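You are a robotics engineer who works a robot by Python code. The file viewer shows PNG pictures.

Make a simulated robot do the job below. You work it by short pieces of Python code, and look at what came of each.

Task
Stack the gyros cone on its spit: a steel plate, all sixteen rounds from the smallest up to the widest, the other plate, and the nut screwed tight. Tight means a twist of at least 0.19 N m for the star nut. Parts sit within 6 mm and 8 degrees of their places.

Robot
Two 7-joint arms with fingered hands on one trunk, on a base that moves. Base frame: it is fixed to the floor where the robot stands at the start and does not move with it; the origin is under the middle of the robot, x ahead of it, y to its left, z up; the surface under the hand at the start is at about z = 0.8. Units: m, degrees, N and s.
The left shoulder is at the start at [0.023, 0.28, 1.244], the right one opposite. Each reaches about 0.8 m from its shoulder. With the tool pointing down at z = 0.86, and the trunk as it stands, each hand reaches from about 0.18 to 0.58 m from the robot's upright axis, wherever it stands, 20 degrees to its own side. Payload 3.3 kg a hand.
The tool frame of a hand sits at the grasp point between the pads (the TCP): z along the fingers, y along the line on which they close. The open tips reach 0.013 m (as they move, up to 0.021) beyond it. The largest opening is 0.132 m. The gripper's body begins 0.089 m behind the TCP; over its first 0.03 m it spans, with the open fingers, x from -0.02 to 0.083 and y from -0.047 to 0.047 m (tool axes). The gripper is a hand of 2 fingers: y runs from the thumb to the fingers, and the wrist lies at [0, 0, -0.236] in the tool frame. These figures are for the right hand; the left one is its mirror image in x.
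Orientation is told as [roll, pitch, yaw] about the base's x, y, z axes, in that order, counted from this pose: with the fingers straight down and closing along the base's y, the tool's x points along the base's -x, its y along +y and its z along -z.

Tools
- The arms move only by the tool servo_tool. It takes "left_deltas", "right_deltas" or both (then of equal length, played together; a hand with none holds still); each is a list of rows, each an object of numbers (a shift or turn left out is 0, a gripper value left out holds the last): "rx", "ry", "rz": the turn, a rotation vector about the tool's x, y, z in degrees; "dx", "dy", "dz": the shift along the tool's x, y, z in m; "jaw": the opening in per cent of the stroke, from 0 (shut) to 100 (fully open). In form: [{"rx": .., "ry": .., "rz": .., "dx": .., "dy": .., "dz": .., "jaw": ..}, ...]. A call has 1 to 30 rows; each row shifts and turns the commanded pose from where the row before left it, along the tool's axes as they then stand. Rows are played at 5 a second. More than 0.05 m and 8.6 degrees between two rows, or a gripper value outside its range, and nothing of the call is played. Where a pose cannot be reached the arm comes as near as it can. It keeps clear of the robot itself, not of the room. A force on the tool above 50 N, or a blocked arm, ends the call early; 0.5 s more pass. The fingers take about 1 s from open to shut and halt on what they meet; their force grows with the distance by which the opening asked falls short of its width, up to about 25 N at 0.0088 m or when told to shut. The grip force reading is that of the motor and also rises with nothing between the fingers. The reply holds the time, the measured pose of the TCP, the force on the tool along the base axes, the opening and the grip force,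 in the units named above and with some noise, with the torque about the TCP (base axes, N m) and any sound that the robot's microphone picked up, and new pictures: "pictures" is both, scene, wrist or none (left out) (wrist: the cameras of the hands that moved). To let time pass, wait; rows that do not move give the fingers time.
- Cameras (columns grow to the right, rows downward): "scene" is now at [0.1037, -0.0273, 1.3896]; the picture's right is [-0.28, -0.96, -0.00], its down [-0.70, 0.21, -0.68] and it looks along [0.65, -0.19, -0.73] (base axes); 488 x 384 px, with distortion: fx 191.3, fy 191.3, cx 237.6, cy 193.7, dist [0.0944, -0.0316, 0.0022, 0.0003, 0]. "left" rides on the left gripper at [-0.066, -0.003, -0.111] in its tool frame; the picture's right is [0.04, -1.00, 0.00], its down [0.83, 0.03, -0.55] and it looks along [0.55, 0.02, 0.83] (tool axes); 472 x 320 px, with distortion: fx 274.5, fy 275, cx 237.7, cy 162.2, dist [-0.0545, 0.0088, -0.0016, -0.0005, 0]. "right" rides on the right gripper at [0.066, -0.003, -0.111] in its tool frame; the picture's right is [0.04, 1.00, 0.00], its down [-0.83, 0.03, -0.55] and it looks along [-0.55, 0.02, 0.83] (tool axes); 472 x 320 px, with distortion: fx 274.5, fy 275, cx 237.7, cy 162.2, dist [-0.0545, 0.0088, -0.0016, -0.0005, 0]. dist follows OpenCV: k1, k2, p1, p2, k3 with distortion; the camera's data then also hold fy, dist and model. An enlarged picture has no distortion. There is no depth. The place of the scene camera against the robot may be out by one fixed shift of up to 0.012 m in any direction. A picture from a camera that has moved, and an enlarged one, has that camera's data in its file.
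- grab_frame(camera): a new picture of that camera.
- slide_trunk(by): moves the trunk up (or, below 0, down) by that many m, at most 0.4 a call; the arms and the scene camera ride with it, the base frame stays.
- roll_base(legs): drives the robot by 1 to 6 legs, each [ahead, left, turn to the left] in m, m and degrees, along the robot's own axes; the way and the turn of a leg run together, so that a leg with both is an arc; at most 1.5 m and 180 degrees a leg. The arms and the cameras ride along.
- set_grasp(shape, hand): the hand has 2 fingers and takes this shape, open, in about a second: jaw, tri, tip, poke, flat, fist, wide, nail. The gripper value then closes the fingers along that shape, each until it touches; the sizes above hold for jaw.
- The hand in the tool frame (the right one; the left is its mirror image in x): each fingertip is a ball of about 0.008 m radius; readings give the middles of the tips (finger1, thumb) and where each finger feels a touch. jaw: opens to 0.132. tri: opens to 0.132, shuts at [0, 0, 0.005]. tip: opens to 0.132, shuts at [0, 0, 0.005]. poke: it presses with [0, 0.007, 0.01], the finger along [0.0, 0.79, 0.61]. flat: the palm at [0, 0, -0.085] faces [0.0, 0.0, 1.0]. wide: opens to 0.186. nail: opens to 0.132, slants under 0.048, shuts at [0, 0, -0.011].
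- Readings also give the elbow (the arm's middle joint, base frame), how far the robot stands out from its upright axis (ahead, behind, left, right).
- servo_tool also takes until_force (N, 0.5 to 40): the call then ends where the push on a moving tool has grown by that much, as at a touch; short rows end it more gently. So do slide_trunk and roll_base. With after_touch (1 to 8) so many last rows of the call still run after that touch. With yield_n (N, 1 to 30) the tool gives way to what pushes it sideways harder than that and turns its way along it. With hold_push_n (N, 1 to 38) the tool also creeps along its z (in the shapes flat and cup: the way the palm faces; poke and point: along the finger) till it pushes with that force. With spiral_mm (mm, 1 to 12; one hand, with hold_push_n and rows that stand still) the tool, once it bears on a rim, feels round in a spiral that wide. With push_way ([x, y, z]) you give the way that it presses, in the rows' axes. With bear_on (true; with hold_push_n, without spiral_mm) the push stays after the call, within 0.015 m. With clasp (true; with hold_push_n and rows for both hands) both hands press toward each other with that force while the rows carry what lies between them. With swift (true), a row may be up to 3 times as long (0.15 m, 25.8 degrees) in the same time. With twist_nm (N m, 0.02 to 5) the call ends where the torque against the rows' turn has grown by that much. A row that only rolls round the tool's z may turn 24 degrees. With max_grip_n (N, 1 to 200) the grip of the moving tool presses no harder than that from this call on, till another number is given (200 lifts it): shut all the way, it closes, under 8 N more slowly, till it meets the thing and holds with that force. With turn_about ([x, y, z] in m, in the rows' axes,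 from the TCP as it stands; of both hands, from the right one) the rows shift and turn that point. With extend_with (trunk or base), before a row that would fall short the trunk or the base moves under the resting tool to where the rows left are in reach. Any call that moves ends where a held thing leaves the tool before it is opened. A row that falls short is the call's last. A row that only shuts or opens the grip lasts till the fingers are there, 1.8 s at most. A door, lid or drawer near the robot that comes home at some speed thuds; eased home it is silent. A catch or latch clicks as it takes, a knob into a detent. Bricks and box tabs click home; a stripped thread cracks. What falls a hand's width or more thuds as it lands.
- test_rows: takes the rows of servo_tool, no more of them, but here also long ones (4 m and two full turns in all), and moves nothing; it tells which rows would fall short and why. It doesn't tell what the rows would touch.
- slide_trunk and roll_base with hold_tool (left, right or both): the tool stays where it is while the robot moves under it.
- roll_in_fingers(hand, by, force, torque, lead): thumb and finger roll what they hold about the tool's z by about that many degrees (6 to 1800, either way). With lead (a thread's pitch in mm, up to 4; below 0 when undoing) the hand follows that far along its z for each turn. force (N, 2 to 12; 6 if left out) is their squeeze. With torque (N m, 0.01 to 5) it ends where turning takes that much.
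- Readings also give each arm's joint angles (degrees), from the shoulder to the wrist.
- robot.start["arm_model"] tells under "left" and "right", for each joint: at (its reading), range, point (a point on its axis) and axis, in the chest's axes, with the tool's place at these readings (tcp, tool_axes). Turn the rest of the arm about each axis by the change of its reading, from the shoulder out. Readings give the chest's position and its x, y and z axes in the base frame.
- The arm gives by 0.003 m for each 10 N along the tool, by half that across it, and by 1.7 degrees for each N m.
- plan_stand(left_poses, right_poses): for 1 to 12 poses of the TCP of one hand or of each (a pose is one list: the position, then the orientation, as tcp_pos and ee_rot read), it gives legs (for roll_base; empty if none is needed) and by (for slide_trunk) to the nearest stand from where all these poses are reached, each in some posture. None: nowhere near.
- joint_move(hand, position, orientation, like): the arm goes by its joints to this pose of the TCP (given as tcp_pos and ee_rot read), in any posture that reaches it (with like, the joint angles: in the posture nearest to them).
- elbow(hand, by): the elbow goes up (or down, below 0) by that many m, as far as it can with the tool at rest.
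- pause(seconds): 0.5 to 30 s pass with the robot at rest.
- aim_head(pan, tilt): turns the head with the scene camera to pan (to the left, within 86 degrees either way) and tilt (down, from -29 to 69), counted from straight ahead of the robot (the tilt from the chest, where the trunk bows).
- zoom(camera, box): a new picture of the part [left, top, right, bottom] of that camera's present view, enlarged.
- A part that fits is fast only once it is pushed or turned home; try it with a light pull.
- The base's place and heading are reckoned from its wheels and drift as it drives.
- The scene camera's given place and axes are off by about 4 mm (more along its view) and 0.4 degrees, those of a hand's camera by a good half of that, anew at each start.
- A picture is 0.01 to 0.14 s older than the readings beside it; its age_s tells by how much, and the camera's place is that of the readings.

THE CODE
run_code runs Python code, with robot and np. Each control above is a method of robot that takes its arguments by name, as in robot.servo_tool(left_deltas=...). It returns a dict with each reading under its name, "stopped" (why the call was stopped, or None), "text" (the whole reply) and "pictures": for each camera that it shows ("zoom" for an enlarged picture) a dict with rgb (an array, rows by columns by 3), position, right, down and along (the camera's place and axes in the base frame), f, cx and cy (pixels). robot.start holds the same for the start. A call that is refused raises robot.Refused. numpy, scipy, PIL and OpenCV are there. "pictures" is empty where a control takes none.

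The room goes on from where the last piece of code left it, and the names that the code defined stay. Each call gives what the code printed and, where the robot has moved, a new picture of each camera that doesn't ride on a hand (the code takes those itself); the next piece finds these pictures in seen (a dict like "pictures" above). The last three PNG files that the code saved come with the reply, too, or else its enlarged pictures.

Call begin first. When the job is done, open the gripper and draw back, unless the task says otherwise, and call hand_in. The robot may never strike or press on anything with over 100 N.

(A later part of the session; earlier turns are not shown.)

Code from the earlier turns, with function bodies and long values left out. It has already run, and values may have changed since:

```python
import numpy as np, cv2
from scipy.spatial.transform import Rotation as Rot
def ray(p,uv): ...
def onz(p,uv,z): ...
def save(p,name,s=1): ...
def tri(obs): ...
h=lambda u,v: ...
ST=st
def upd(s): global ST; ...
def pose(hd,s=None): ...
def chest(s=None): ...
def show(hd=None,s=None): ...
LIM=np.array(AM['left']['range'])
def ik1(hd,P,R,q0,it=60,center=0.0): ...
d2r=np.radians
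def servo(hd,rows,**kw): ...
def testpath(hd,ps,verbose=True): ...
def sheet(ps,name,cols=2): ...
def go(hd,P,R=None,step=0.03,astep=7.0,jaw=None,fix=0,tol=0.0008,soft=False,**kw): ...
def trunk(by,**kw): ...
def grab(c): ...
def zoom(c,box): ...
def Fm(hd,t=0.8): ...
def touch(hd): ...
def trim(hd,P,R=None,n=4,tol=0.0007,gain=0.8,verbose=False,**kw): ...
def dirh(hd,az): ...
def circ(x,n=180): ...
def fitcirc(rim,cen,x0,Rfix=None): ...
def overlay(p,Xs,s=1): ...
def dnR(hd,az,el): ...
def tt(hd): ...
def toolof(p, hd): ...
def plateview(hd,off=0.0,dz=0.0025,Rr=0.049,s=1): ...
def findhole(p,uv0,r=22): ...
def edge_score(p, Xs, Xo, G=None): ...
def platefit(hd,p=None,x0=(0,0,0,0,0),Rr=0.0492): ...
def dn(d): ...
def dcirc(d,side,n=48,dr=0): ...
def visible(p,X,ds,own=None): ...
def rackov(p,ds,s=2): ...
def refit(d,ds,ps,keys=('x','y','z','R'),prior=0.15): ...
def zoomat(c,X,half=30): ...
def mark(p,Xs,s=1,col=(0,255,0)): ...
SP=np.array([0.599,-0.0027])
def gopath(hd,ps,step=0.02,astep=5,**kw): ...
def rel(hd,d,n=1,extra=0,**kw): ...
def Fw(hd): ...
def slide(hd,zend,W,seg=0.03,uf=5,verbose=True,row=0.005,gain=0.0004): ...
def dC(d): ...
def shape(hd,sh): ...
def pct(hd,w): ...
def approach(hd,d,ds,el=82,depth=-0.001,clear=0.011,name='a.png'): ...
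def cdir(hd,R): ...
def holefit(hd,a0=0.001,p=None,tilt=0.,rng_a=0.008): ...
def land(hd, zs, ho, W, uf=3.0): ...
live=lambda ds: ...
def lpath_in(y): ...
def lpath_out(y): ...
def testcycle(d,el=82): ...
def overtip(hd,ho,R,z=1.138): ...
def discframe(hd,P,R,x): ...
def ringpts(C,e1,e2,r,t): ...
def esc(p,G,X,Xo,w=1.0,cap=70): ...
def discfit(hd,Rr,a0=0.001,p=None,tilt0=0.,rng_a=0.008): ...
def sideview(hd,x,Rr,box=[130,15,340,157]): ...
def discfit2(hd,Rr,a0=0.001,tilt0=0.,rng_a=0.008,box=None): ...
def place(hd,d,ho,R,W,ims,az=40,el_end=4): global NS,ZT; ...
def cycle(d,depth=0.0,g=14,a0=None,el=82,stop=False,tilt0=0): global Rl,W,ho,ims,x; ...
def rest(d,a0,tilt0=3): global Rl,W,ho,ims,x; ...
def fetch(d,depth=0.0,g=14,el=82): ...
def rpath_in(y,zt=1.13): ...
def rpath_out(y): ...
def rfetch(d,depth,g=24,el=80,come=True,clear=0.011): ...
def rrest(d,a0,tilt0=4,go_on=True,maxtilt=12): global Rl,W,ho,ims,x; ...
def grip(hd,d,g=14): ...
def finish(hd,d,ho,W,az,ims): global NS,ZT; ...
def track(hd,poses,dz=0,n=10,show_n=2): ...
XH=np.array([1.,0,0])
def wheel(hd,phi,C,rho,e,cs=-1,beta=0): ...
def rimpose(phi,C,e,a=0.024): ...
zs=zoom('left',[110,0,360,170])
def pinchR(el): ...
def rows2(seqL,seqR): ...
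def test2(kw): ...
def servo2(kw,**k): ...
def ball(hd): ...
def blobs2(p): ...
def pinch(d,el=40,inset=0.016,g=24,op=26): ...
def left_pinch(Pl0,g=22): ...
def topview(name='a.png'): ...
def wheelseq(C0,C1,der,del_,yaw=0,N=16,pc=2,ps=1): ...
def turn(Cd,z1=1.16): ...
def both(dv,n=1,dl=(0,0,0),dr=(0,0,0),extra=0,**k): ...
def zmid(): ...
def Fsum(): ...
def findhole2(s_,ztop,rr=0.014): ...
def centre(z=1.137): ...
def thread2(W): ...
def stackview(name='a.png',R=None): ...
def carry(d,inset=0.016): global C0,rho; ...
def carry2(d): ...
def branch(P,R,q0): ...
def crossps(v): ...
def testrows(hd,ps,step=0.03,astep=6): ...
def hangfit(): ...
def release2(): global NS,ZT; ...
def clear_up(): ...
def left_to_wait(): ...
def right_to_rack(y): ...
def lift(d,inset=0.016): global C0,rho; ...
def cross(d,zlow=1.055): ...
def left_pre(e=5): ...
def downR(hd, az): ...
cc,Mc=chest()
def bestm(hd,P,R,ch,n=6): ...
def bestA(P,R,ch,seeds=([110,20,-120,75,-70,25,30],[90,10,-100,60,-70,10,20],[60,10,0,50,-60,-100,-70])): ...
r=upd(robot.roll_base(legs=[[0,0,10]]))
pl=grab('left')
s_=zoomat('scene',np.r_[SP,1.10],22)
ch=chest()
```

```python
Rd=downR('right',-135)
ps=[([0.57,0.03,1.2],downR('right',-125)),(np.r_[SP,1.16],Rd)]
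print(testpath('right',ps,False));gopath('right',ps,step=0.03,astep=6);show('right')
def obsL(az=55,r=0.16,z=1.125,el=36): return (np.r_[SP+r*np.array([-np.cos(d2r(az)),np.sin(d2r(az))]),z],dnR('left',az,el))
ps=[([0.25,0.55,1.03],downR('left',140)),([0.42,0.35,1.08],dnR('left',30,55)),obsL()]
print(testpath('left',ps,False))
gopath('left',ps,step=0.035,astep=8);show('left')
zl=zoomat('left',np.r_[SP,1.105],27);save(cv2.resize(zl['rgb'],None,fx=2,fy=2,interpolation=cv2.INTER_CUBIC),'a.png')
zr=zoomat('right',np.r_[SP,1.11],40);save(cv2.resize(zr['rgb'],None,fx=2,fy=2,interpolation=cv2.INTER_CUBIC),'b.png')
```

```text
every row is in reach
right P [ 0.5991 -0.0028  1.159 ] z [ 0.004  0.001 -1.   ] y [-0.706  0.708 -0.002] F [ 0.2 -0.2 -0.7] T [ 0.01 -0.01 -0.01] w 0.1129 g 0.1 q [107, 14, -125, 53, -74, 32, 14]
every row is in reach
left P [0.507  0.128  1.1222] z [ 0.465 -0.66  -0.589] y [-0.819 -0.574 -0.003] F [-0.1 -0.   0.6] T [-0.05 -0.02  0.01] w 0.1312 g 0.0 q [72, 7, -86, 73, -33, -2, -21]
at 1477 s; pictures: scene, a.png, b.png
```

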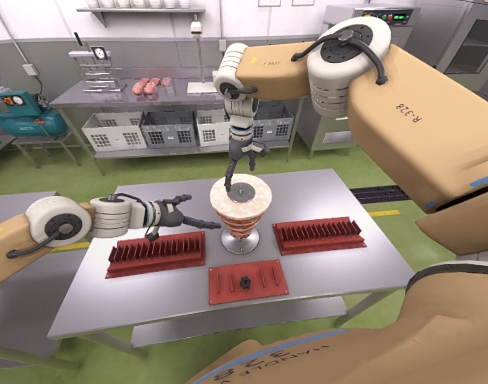

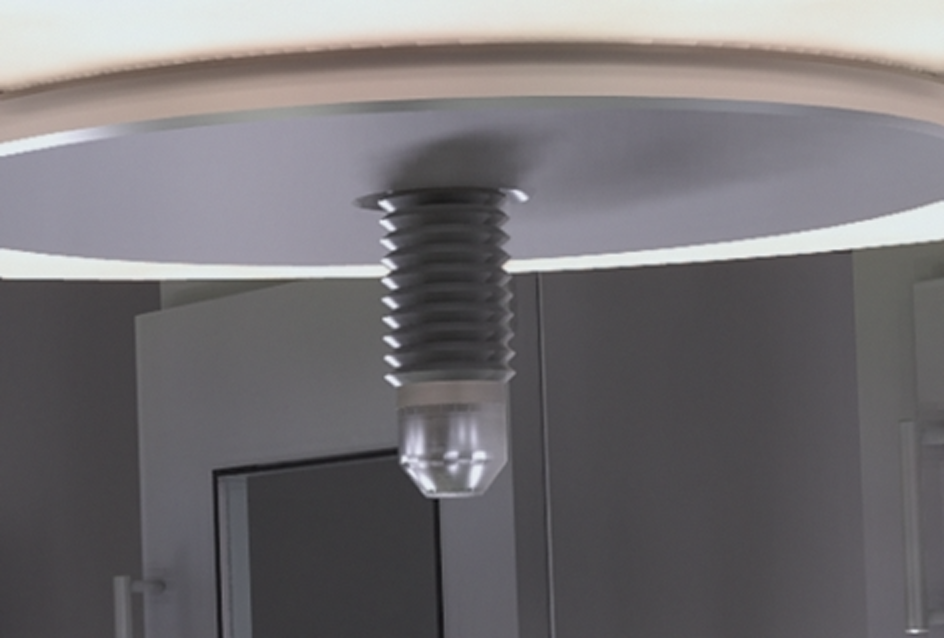

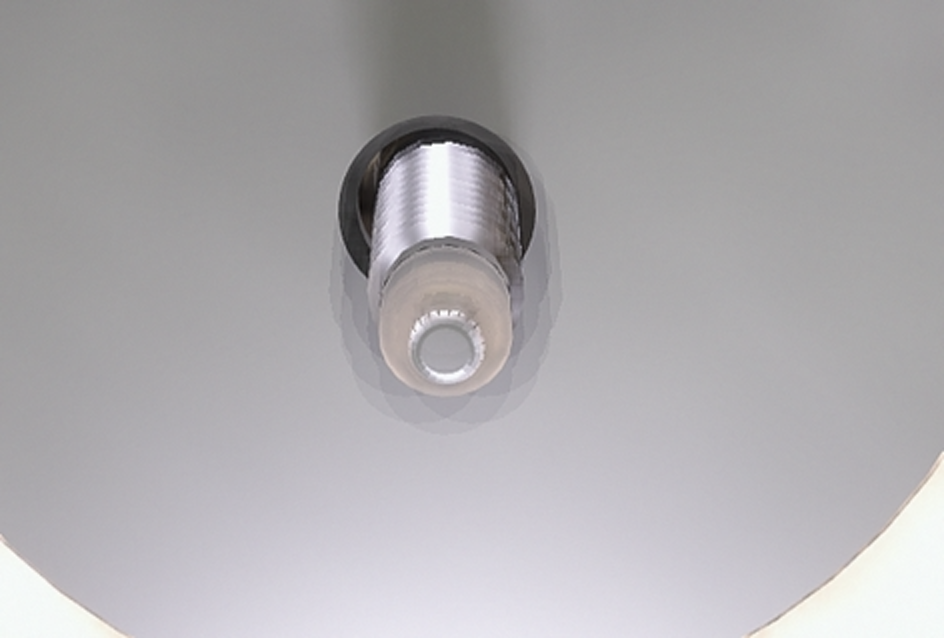

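```python
TT=tri([(zl,[h(454,496)]),(zr,[h(446,350)])]);print('tip',TT, tri([(zl,[h(443,200)]),(zr,[h(438,207)])]))
SP2=TT[0][:2].copy()
# roll range check
for a in(-150,150):
    print(a,robot.test_rows(right_deltas=[dict(rz=a/5)]*5)['text'].split('\n')[0][:150])
P,R=pose('left');go('left',P+[-0.08,0.06,0.0],R)
gopath('right',[([0.5,-0.01,1.17],Rd),([0.385,0.0,1.15],Rd),([0.385,0.0,1.06],Rd)],step=0.03);show('right')
go('left',[0.37,0.16,1.02],dnR('left',75,42))
trunk(-0.11);show()
pl=grab('left');save(cv2.resize(pl['rgb'],None,fx=2,fy=2,interpolation=cv2.INTER_CUBIC),'a.png')
```

```text
tip (array([ 0.5989, -0.0063,  1.1199]), array([0.0003, 0.0003])) (array([ 0.5991, -0.0073,  1.0931]), array([0.0001, 0.0001]))
-150 every row is in reach
150 every row is in reach
right P [0.3822 0.002  1.062 ] z [-0.001 -0.006 -1.   ] y [-0.708  0.706 -0.003] F [ 0.4  0.3 -0.1] T [-0.03  0.03 -0.03] w 0.1129 g 0.1 q [100, 24, -116, 121, -67, -3, 69]
left P [0.3725 0.1562 0.9114] z [ 0.191 -0.722 -0.665] y [-0.966 -0.258  0.003] F [ 0.7 -0.6 -0.8] T [-0.01 -0.    0.06] w 0.1312 g 0.1 q [58, 18, -84, 83, -42, 2, -44]
right P [0.3847 0.0017 0.9528] z [-0.002 -0.005 -1.   ] y [-0.706  0.708 -0.002] F [-0.6  0.2  0.4] T [-0.01 -0.02  0.  ] w 0.1129 g 0.1 q [86, 28, -97, 118, -84, -8, 65]
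at 1485 s; pictures: scene, a.png
```

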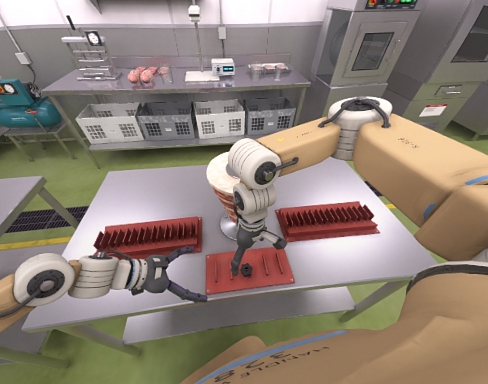

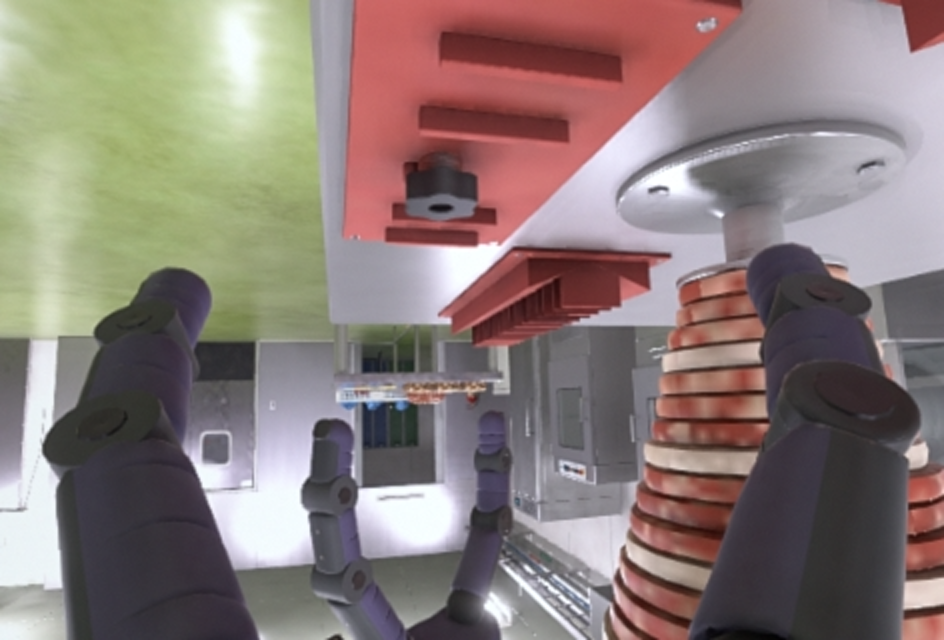

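```python
go('left',[0.372,0.15,0.865],dnR('left',75,42),step=0.02,until_force=5)
go('right',[0.392,0.004,0.885],Rd,step=0.02);show('right')
Cn=np.array([0.3945,0.004,0.833])
zl=zoomat('left',Cn-[0,0,0.012],30);save(cv2.resize(zl['rgb'],None,fx=2,fy=2,interpolation=cv2.INTER_CUBIC),'a.png')
zr=zoomat('right',Cn,50);save(cv2.resize(zr['rgb'],None,fx=2,fy=2,interpolation=cv2.INTER_CUBIC),'b.png')
```

```text
right P [0.391  0.0057 0.8891] z [ 0.005 -0.    -1.   ] y [-0.706  0.708 -0.003] F [-0.8  0.3  0.3] T [ 0.02 -0.01  0.01] w 0.1129 g 0.0 q [85, 25, -112, 109, -68, -13, 58]
at 1489 s; pictures: scene, a.png, b.png
```

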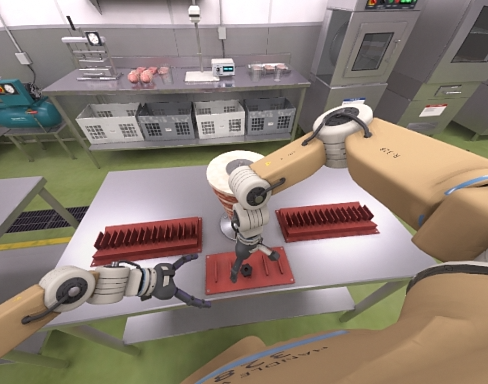

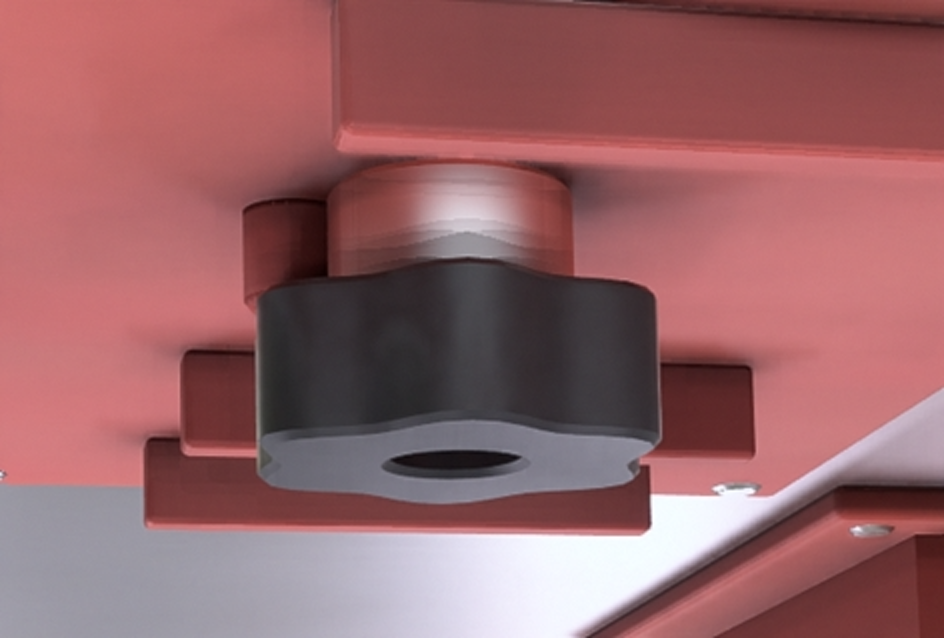

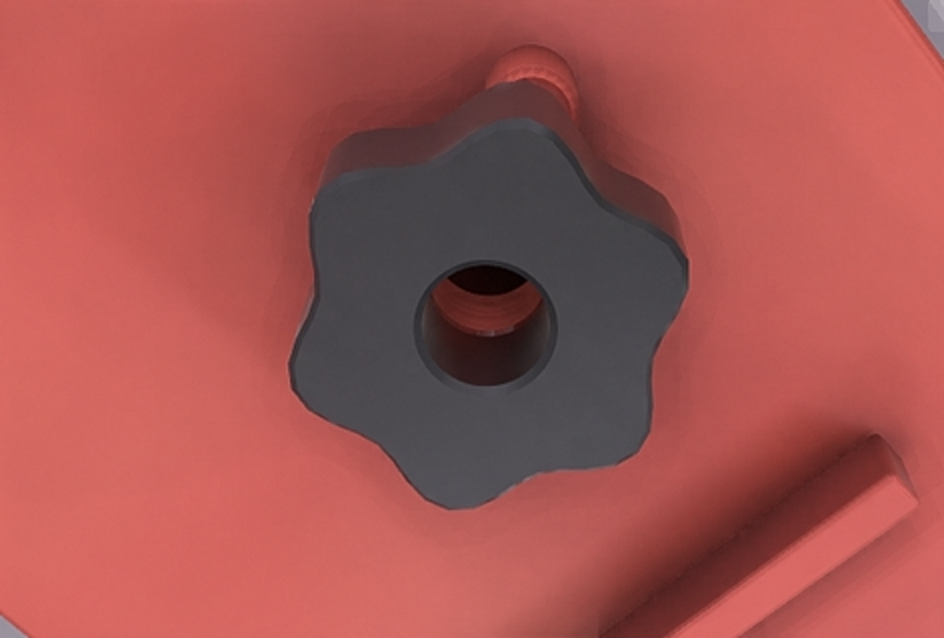

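```python
Cn,res=tri([(zl,[h(456,463)]),(zr,[h(486,324)])]);print(Cn,res)
L=onz(zr,[h(*q) for q in[(524,119),(687,262),(638,455),(456,508),(291,372),(320,186)]],Cn[2]-0.0005)-Cn
print(np.degrees(np.arctan2(L[:,1],L[:,0])).round(1),np.linalg.norm(L[:,:2],axis=1).round(4))
V=onz(zr,[h(*q) for q in[(603,200),(655,352),(540,475),(378,443),(316,285),(425,165)]],Cn[2]-0.0005)-Cn
print(np.degrees(np.arctan2(V[:,1],V[:,0])).round(1),np.linalg.norm(V[:,:2],axis=1).round(4))
# heights from the left view at the near lobe / hub front
def zat(p,px,r):
    v=ray(p,[px])[0];o=p['position'];dist=np.linalg.norm(Cn[:2]-o[:2])-r;return o[2]+v[2]*dist/np.linalg.norm(v[:2])
print('star top',zat(zl,h(466,420),0.0195),'star side top',zat(zl,h(466,410),0.0205),'star bottom',zat(zl,h(470,258),0.0205),'hub bottom',zat(zl,h(452,158),0.0115))
print('hub dia',(572-327)/2/zl['f']*np.linalg.norm(Cn-zl['position']))
```

```text
[0.3926 0.004  0.8345] [0.0005 0.0005]
[-142.2  154.1   93.2   37.8  -26.4  -81.9] [0.0196 0.02   0.0214 0.0214 0.0208 0.0207]
[-175.2  125.3   64.3    7.1  -53.7 -110.9] [0.016  0.0169 0.018  0.0178 0.0173 0.0162]
star top 0.8344746056381492 star side top 0.8337954042029521 star bottom 0.8200181852855684 hub bottom 0.8079613831886661
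hub dia 0.023320031476277665
at 1489 s; pictures: none, as the robot has not moved
```

```python
Rn=downR('right',-144.5);print(Rn[:,1])
Cn=np.array([0.393,0.0044,0.834]);Tn=np.r_[Cn[:2],0.8275+0.0045]
go('right',Tn+[0,0,0.025],Rn,step=0.015,jaw=40);trim('right',Tn+[0,0,0.025],Rn,n=2,tol=0.001)
go('right',Tn,Rn,step=0.006,until_force=4);print(trim('right',Tn,Rn,n=3,tol=0.001));show('right');tt('right')
def nutviews(X,hl=30,hr=60):
    global zl,zr
    zl=zoomat('left',X-[0,0,0.008],hl);save(cv2.resize(zl['rgb'],None,fx=2,fy=2,interpolation=cv2.INTER_CUBIC),'a.png')
    zr=zoom('right',[236-1.475*hr,150-hr,236+1.475*hr,150+hr]);P,R=toolof(zr,'right');t=np.linspace(0,2*np.pi,24,endpoint=False)
    Cc=P-0.002*R[:,2];save(overlay(zr,np.r_[ringpts(Cc,R[:,0],R[:,1],0.0072,t),ringpts(Cc,R[:,0],R[:,1],0.0205,t)],2),'b.png')
nutviews(Cn,45,70)
```

```text
[-0.5807  0.8141  0.    ]
[-0.0002 -0.0002  0.0001]
right P [0.3928 0.0042 0.8321] z [ 0.003 -0.004 -1.   ] y [-0.579  0.815 -0.005] F [ 0.6  0.1 -0.3] T [-0.    0.01  0.  ] w 0.0511 g 0.0 q [76, 23, -114, 99, -63, -18, 59]
  t 1493.4 w 0.0511 g 0.0 tips [[0.6, 34.0, 5.8], [0.3, -35.7, 5.5]] touch None
at 1493 s; pictures: scene, a.png, b.png
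```

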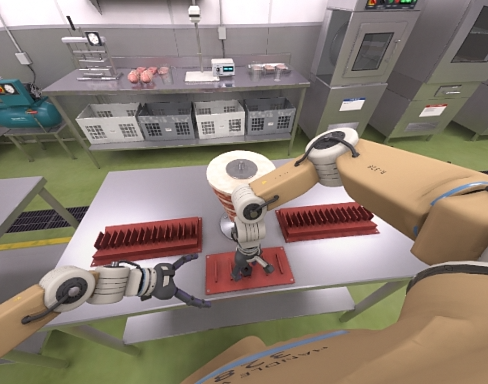

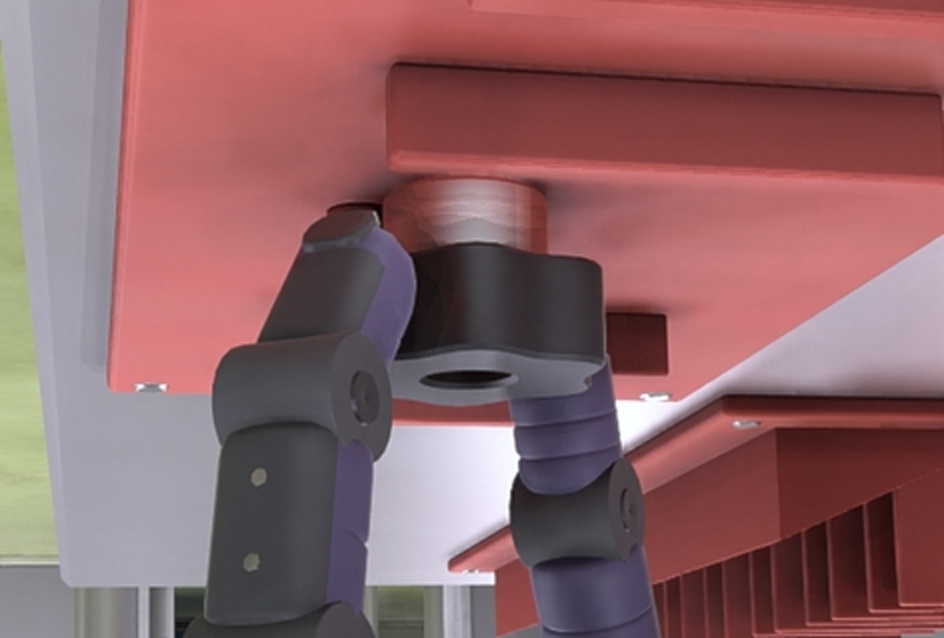

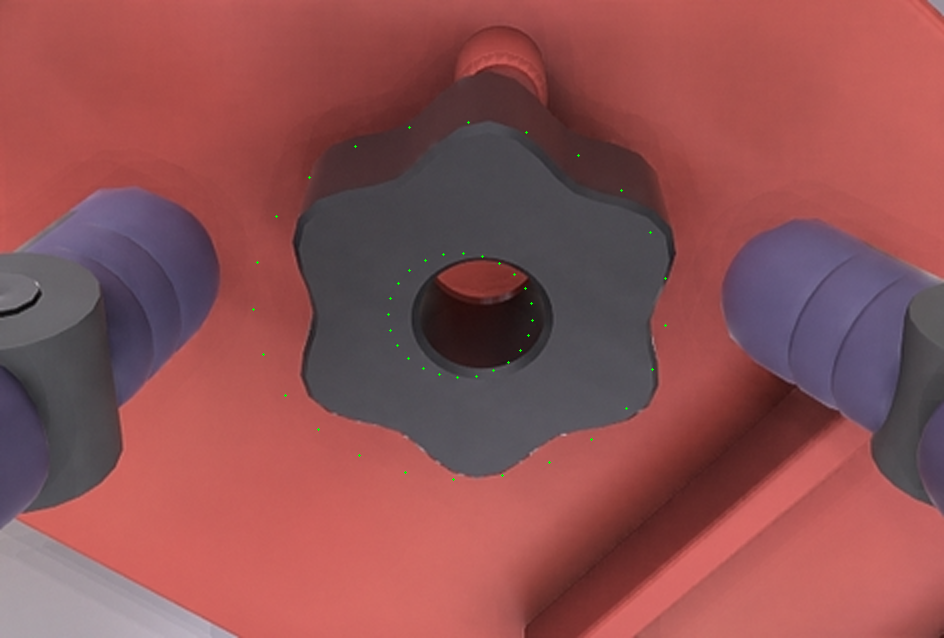

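```python
rel('right',[0,0,0.012],n=2,extra=1)
def holepx(z,guess=None,rad=0.0072):
    # fit the knob's top-hole rim in a right-hand zoom; returns offset in tool frame at tool height hz
    P,R=toolof(z,'right');G=cv2.GaussianBlur(z['rgb'].astype(np.float32),(0,0),0.7);t=np.linspace(0,2*np.pi,48,endpoint=False);hz=guess[2]
    def f(a,b,r):
        C=P+R@np.array([a,b,hz]);return esc(z,G,ringpts(C,R[:,0],R[:,1],r,t),ringpts(C,R[:,0],R[:,1],r+0.001,t),1.2,90)
    g=np.arange(-0.005,0.0051,0.0005);v,a,b,r=max((f(guess[0]+a,guess[1]+b,rad),guess[0]+a,guess[1]+b,rad) for a in g for b in g)
    g=np.arange(-0.0004,0.00041,0.0002);v,a,b,r=max((f(a+i,b+j,rad+k),a+i,b+j,rad+k) for i in g for j in g for k in(-0.0004,-0.0002,0,0.0002))
    return np.array([a,b,r,v]),overlay(z,ringpts(P+R@np.array([a,b,hz]),R[:,0],R[:,1],r,t[::2]))
def zright(hr=60): return zoom('right',[236-1.475*hr,140-hr,236+1.475*hr,140+hr])
obs=[];ims=[]
for a in(0,-90,-90,90,90):
    if a: servo('right',[dict(rz=a/5)]*5+[{}])
    z=zright();o,im=holepx(z,[0,0,0.010]);P,R=pose('right');obs.append(o);ims.append(im);print(a,(o*[1000,1000,1000,1]).round(2),P,R[:,2],np.round(ST['right_joint angles']))
sheet(ims[:4],'a.png')
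```

```text
0 [0.2  3.   7.   5.79] [0.3938 0.0044 0.8437] [ 0.003  -0.0043 -1.    ] [  78.   24. -113.  101.  -64.  -17.   60.]
-90 [-0.3   2.3   7.    6.39] [0.394  0.0051 0.8438] [ 0.0049 -0.0008 -1.    ] [  86.   20. -125.  103.  -55.  -13.  -25.]
-90 [-0.7   1.    7.    6.31] [0.3936 0.0048 0.8441] [-0.0028 -0.002  -1.    ] [  85.   20. -125.  102.  -55.  -12. -116.]
90 [0.2  2.2  7.   6.73] [0.3936 0.0056 0.8464] [ 0.0039  0.0006 -1.    ] [  75.   25. -109.  100.  -67.  -18.  -30.]
90 [1.2  1.7  7.   5.87] [0.3938 0.0052 0.846 ] [ 0.0006 -0.0039 -1.    ] [  72.   26. -104.  100.  -72.  -20.   58.]
at 1500 s; pictures: scene, a.png
```

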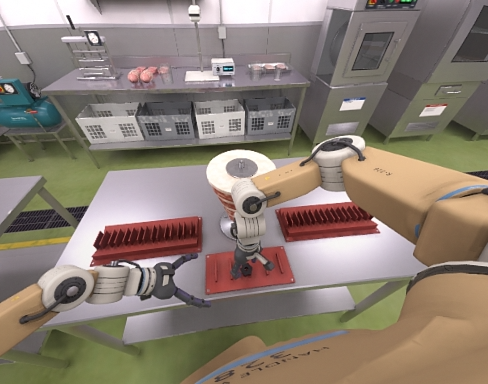

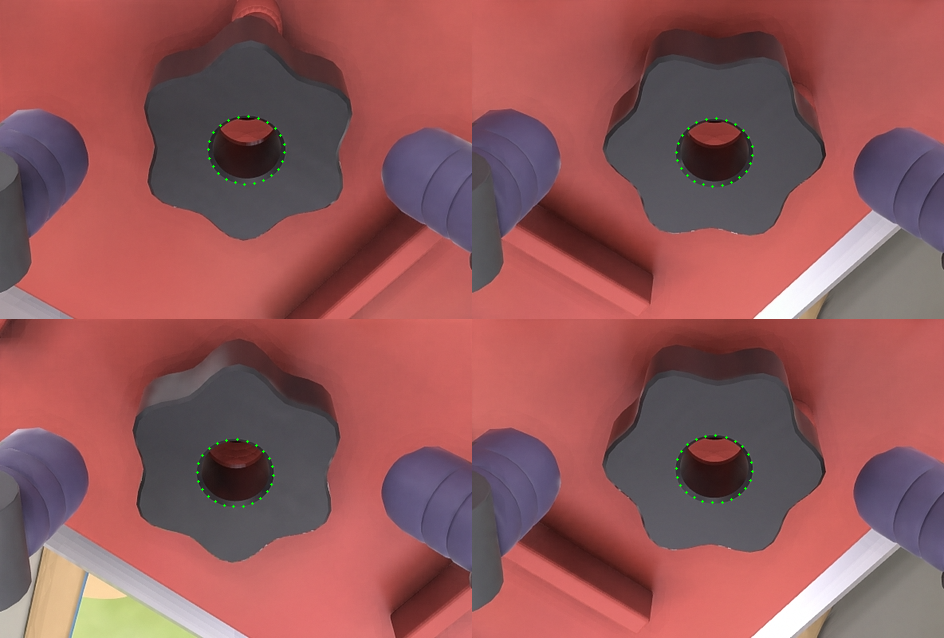

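```python
AX=np.array([0.0,0.0017])
P,R=pose('right');rel('right',[0,0,0.832-0.8448],n=4,extra=1,until_force=4);print(pose('right')[0])
o,im=holepx(zright(),[0,0.002,-0.002]);print((o*[1000,1000,1000,1]).round(2))
P,R=pose('right');off=o[:2]-AX
if np.linalg.norm(off)>0.0007: servo('right',[dict(dx=float(off[0]),dy=float(off[1])),{}])
o,im=holepx(zright(),[0,0.002,-0.002]);print((o*[1000,1000,1000,1]).round(2))
servo('right',[dict(jaw=28),{}],max_grip_n=14);tt('right');servo('right',[dict(jaw=0),{},{}],max_grip_n=14);tt('right');servo('right',[{},{},{}]);tt('right');show('right')
nutviews(Cn,45,70)
```

```text
[0.3931 0.0061 0.8312]
[-0.1   2.3   7.2   6.26]
[-0.1   2.3   7.2   6.23]
  t 1502.7 w 0.0359 g 0.1 tips [[-0.5, 25.7, 4.8], [-0.2, -27.7, 5.6]] touch None
  t 1503.9 w 0.0305 g 14.0 tips [[0.1, 24.1, 4.6], [0.2, -23.1, 4.8]] touch [[-0.6, 19.3, 5.1], [-0.2, -17.8, 3.8]]
  t 1504.6 w 0.0305 g 13.9 tips [[0.1, 24.1, 4.6], [0.2, -23.1, 4.8]] touch [[0.3, 18.9, 5.2], [-0.1, -18.0, 4.5]]
right P [0.393  0.0061 0.8311] z [ 0.001 -0.004 -1.   ] y [-0.578  0.816 -0.003] F [-0.7  0.1 -0.7] T [ 0.03 -0.03  0.  ] w 0.0305 g 13.9 q [70, 25, -104, 98, -70, -21, 56]
at 1505 s; pictures: scene, a.png, b.png
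```

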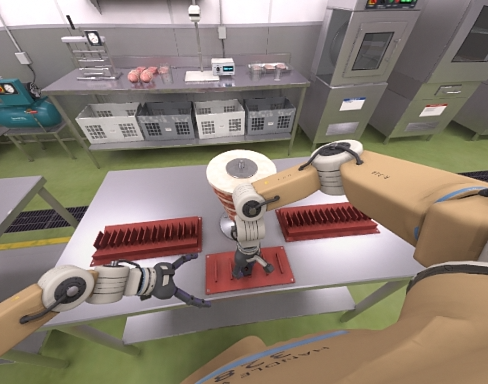

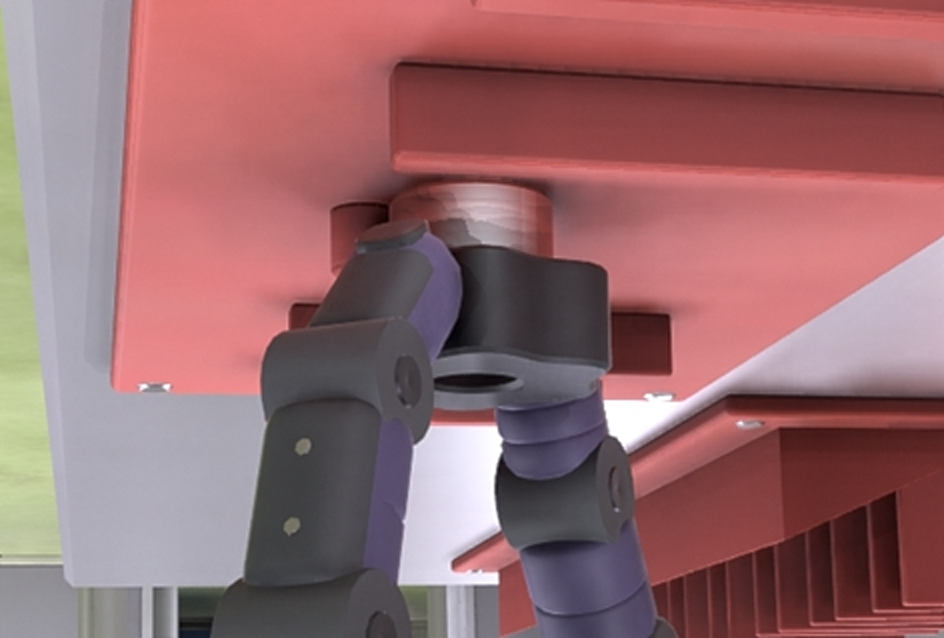

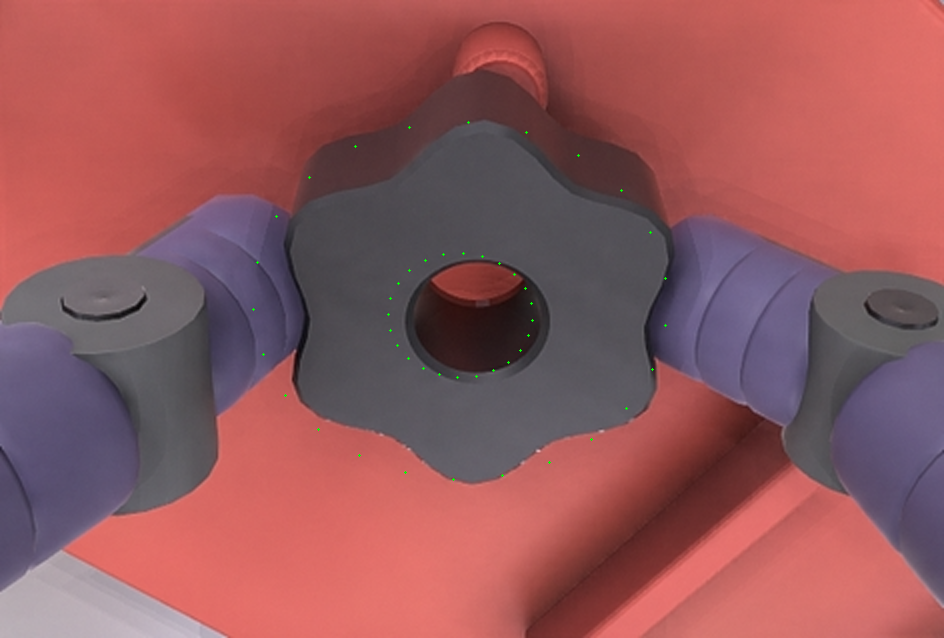

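```python
rel('right',[0,0,0.012],n=3);tt('right');rel('right',[0,0,0.033],n=4);print(Fm('right',1.0));tt('right');show('right')
P,R=pose('right');nutviews(P+[0,0,0.003],40,70);o,im=holepx(zright(),[0,0.002,-0.003]);print((o*[1000,1000,1000,1]).round(2))
t=np.linspace(0,2*np.pi,30,endpoint=False);Y=np.array([0,1.,0])
save(overlay(zl,np.r_[ringpts(P+[0,0,0.003],XH,Y,0.0205,t),ringpts(P+[0,0,-0.023],XH,Y,0.0116,t)],2),'a.png')
```

```text
t 1505.5 w 0.0305 g 14.1 tips [[0.1, 24.1, 4.6], [0.2, -23.1, 4.8]] touch [[1.0, 18.4, 5.2], [-0.3, -18.0, 4.3]]
[ 0.1085  0.1741 -0.51  ]
  t 1507.8 w 0.0305 g 14.0 tips [[0.1, 24.1, 4.6], [0.2, -23.1, 4.8]] touch [[0.3, 18.1, 5.2], [0.9, -18.7, 3.7]]
right P [0.3923 0.0048 0.8754] z [ 0.001 -0.004 -1.   ] y [-0.578  0.816 -0.003] F [-0.3 -0.5 -0.2] T [-0.03  0.03  0.  ] w 0.0305 g 14.0 q [79, 26, -106, 106, -72, -16, 64]
[-0.    1.7   7.2   6.23]
at 1508 s; pictures: scene, b.png, a.png
```

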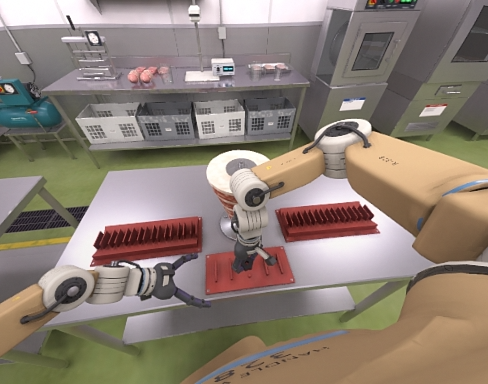

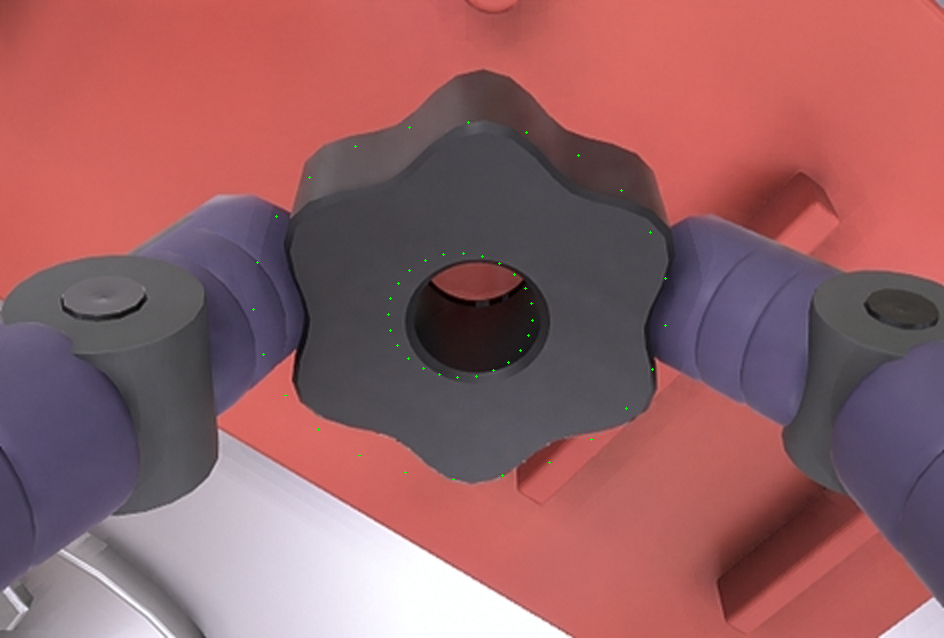

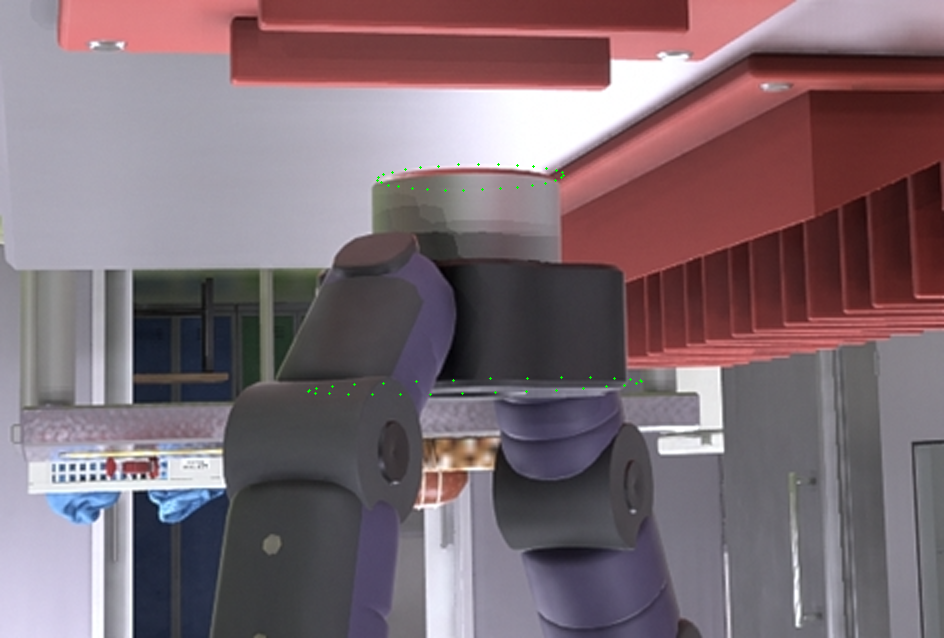

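```python
go('right',[0.385,0.0,0.95],Rd,step=0.02);rel('left',[0,0,0.05],n=2)
trunk(0.12);show()
ps=[([0.385,0.0,1.165],Rd),([0.5,-0.005,1.17],Rd),(np.r_[SP2,1.165],Rd),(np.r_[SP2,1.152],Rd)]
print(testpath('right',ps,False));gopath('right',ps,step=0.02);trim('right',*ps[-1],n=2,tol=0.001)
o_=obsL(az=60,r=0.17,z=1.122,el=34)
gopath('left',[([0.42,0.19,1.12],o_[1]),o_],step=0.03,astep=7);show();tt('right')
def spitviews(z=1.12,hl=30):
    global zl,zr,zs
    zl=zoomat('left',np.r_[SP2,z],hl);zr=zright(70);zs=zoomat('scene',np.r_[SP2,z],14)
    save(cv2.resize(zl['rgb'],None,fx=2,fy=2,interpolation=cv2.INTER_CUBIC),'a.png');save(cv2.resize(zr['rgb'],None,fx=2,fy=2,interpolation=cv2.INTER_CUBIC),'b.png');save(cv2.resize(zs['rgb'],None,fx=2,fy=2,interpolation=cv2.INTER_CUBIC),'c.png')
spitviews(1.122)
```

```text
left P [0.371  0.1517 1.0336] z [ 0.193 -0.716 -0.67 ] y [-0.965 -0.261  0.001] F [ 0.3 -0.3 -0.5] T [-0.    0.02  0.02] w 0.1312 g 0.0 q [55, 17, -78, 83, -48, -1, -46]
right P [0.3871 0.0008 1.0702] z [ 0.002  0.005 -1.   ] y [-0.706  0.708  0.002] F [ 0.  -1.2 -1.2] T [ 0.04 -0.03  0.  ] w 0.0306 g 14.0 q [85, 29, -97, 118, -84, -8, 64]
every row is in reach
left P [0.514  0.1422 1.125 ] z [ 0.413 -0.717 -0.562] y [-0.867 -0.498 -0.003] F [-0.  -0.3  0. ] T [0.05 0.02 0.  ] w 0.1312 g 0.0 q [64, 5, -71, 61, -44, 3, -41]
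right P [ 0.5982 -0.0053  1.1523] z [ 0.006  0.001 -1.   ] y [-0.706  0.708 -0.003] F [0.2 0.  0.4] T [0.01 0.01 0.  ] w 0.0311 g 14.0 q [106, 15, -127, 58, -70, 30, 18]
  t 1519.7 w 0.0311 g 14.0 tips [[-0.5, 23.3, 5.1], [0.3, -24.3, 3.9]] touch [[-0.1, 18.2, 5.1], [0.1, -18.4, 5.1]]
at 1520 s; pictures: scene, a.png, b.png, c.png
```

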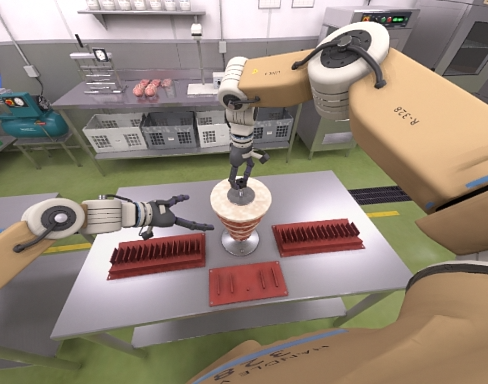

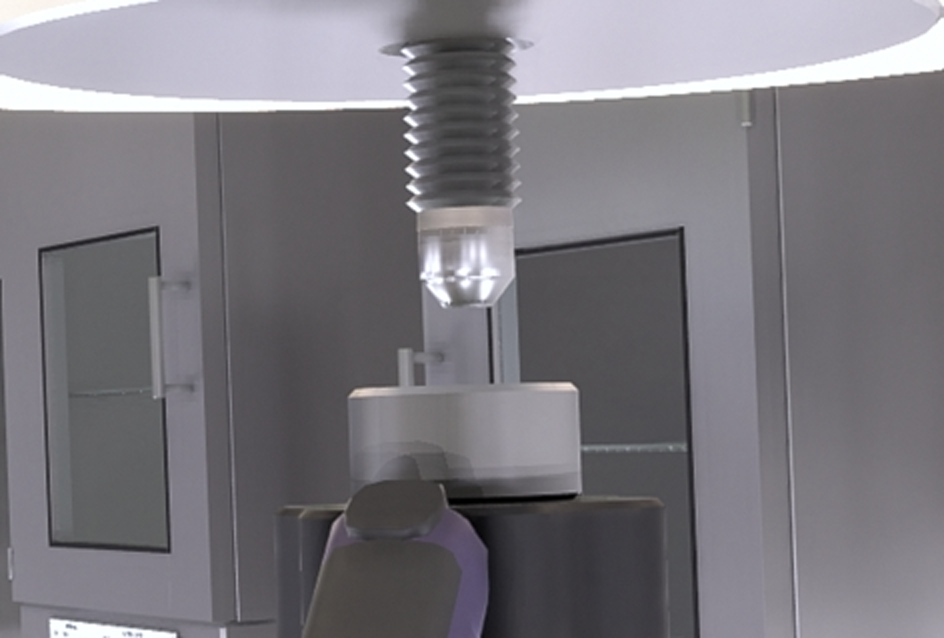

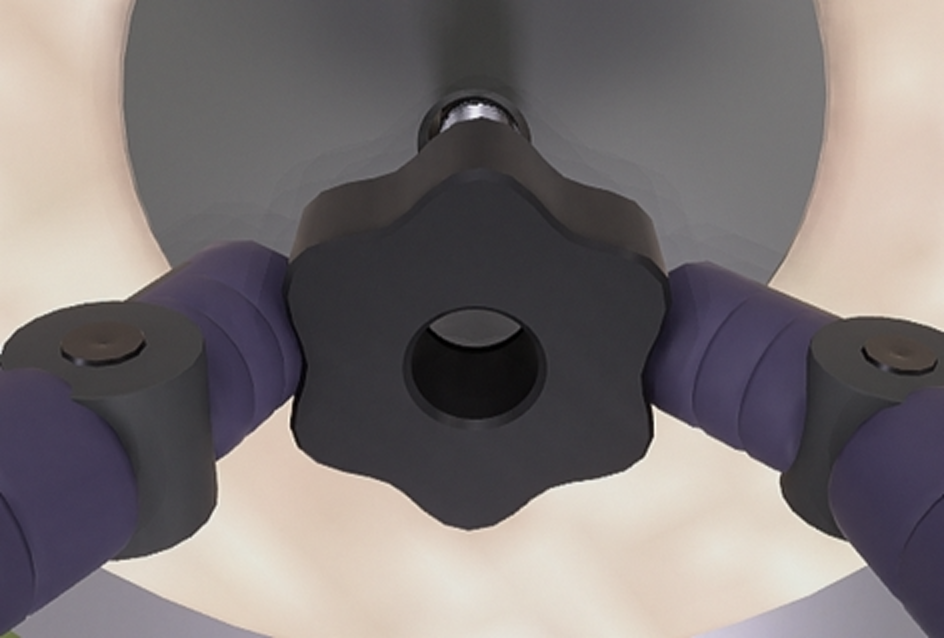

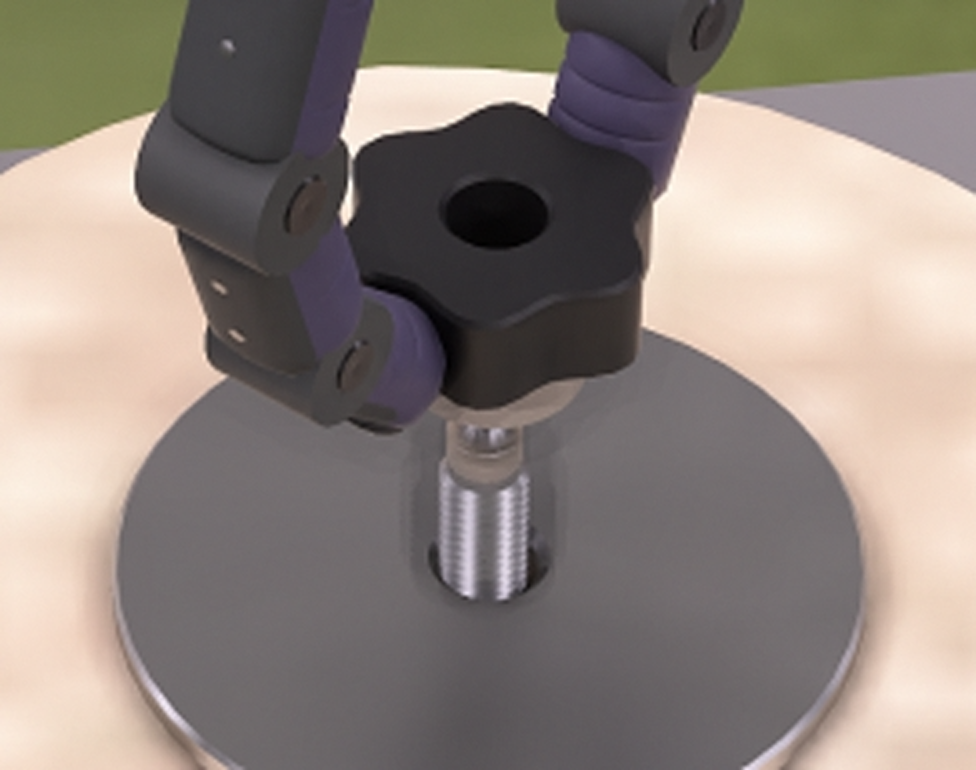

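```python
A=np.array([zl['right'][:2],zs['right'][:2]]);off=np.linalg.solve(A,[-0.0006,0.0014]);print(A,off)
rel('right',np.r_[-off*0.8,-0.005],n=2,extra=2);show('right')
spitviews(1.12)
```

```text
[[ 0.8755  0.4818]
 [-0.1338 -0.991 ]] [ 0.0001 -0.0014]
right P [ 0.5994 -0.0061  1.1466] z [ 0.006  0.001 -1.   ] y [-0.706  0.708 -0.003] F [-0.1 -0.2 -0.3] T [-0.04  0.01 -0.03] w 0.0311 g 13.3 q [106, 15, -127, 58, -69, 30, 18]
at 1521 s; pictures: scene, a.png, b.png, c.png
```

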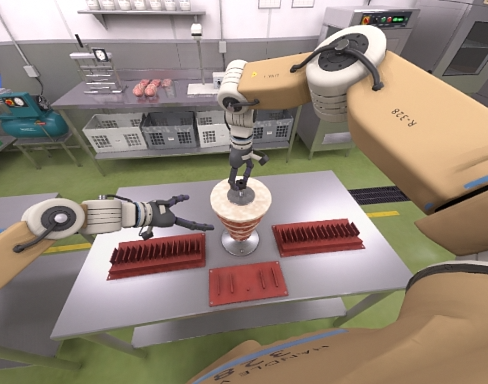

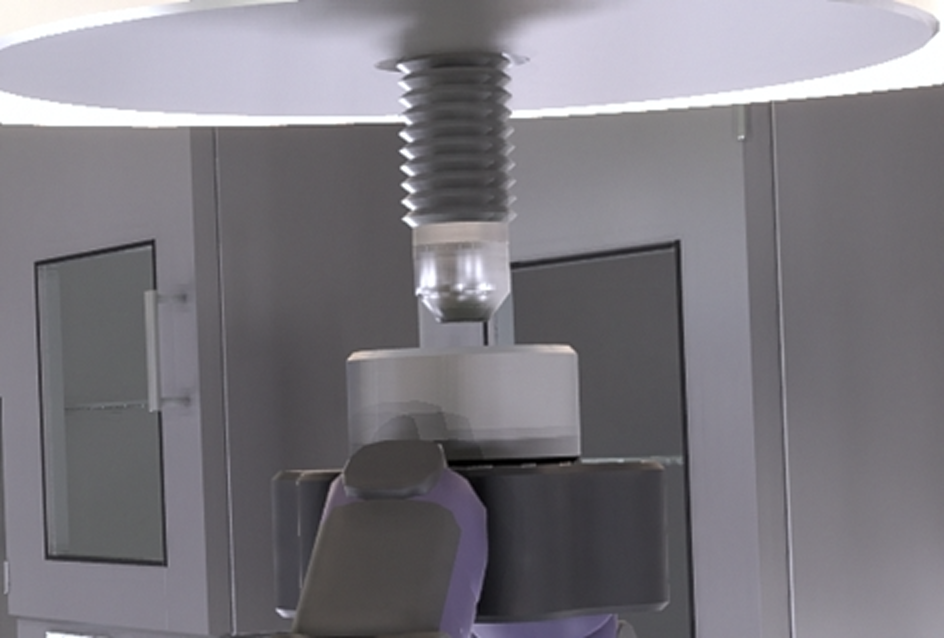

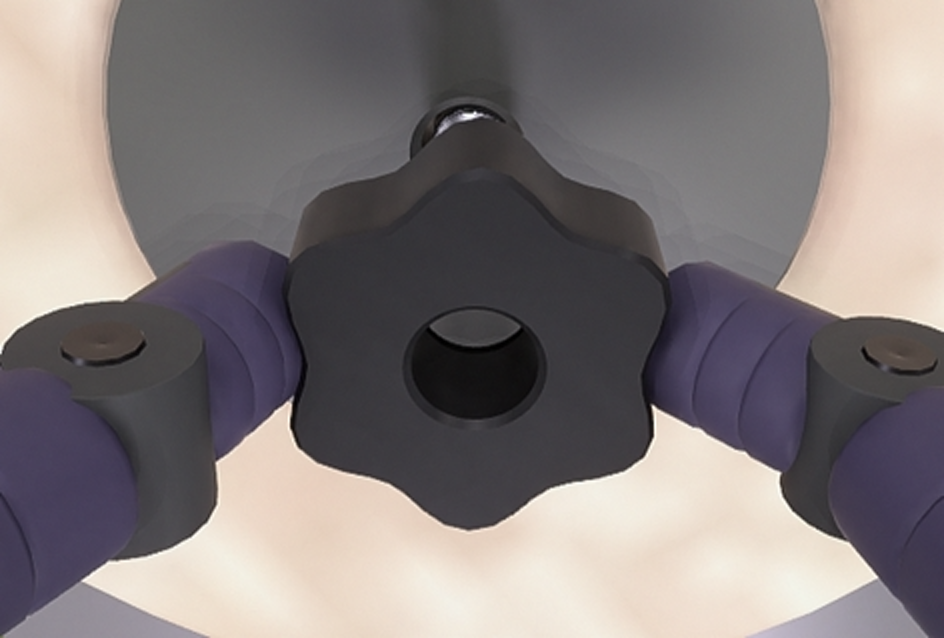

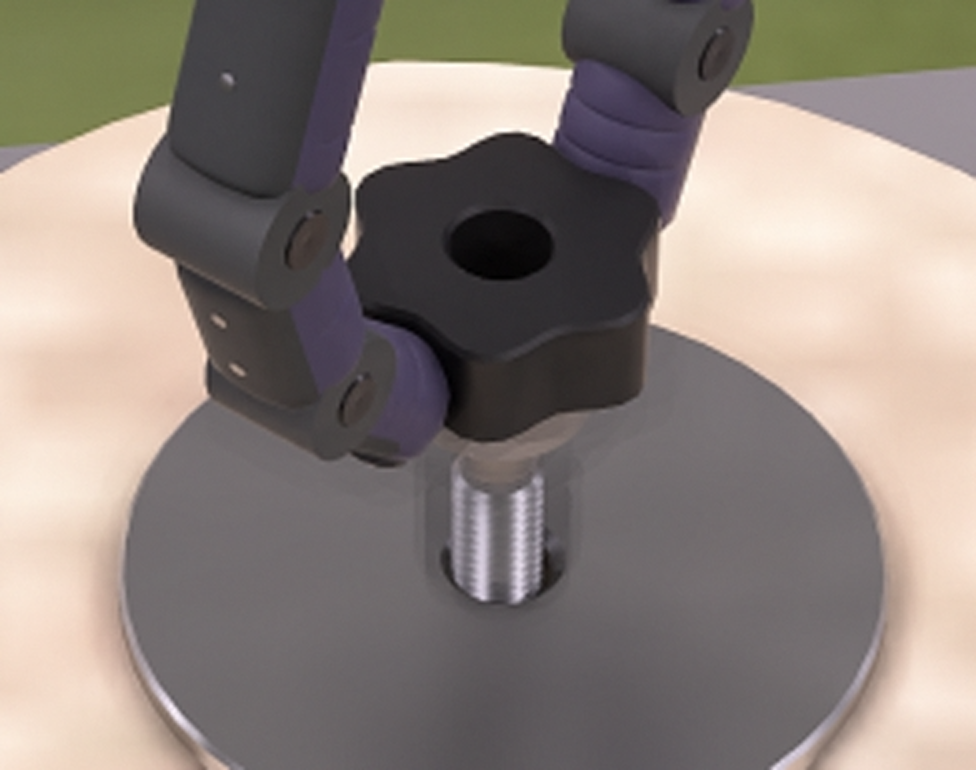

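```python
servo('right',[dict(dz=0.002)]*9,until_force=3);print(ST['stopped']);show('right');print(Fm('right',0.6));tt('right')
spitviews(1.115)
```

```text
None
right P [ 0.5974 -0.0068  1.1282] z [ 0.006  0.001 -1.   ] y [-0.706  0.708 -0.003] F [ 0.3 -0.4 -0.7] T [0. 0. 0.] w 0.0311 g 14.2 q [104, 15, -127, 57, -68, 28, 19]
[ 0.0154 -0.0785 -0.48  ]
  t 1523.5 w 0.0311 g 14.0 tips [[-0.5, 23.3, 5.1], [0.4, -23.4, 5.0]] touch [[0.1, 17.8, 4.7], [-0.5, -17.7, 5.4]]
at 1524 s; pictures: scene, a.png, b.png, c.png
```

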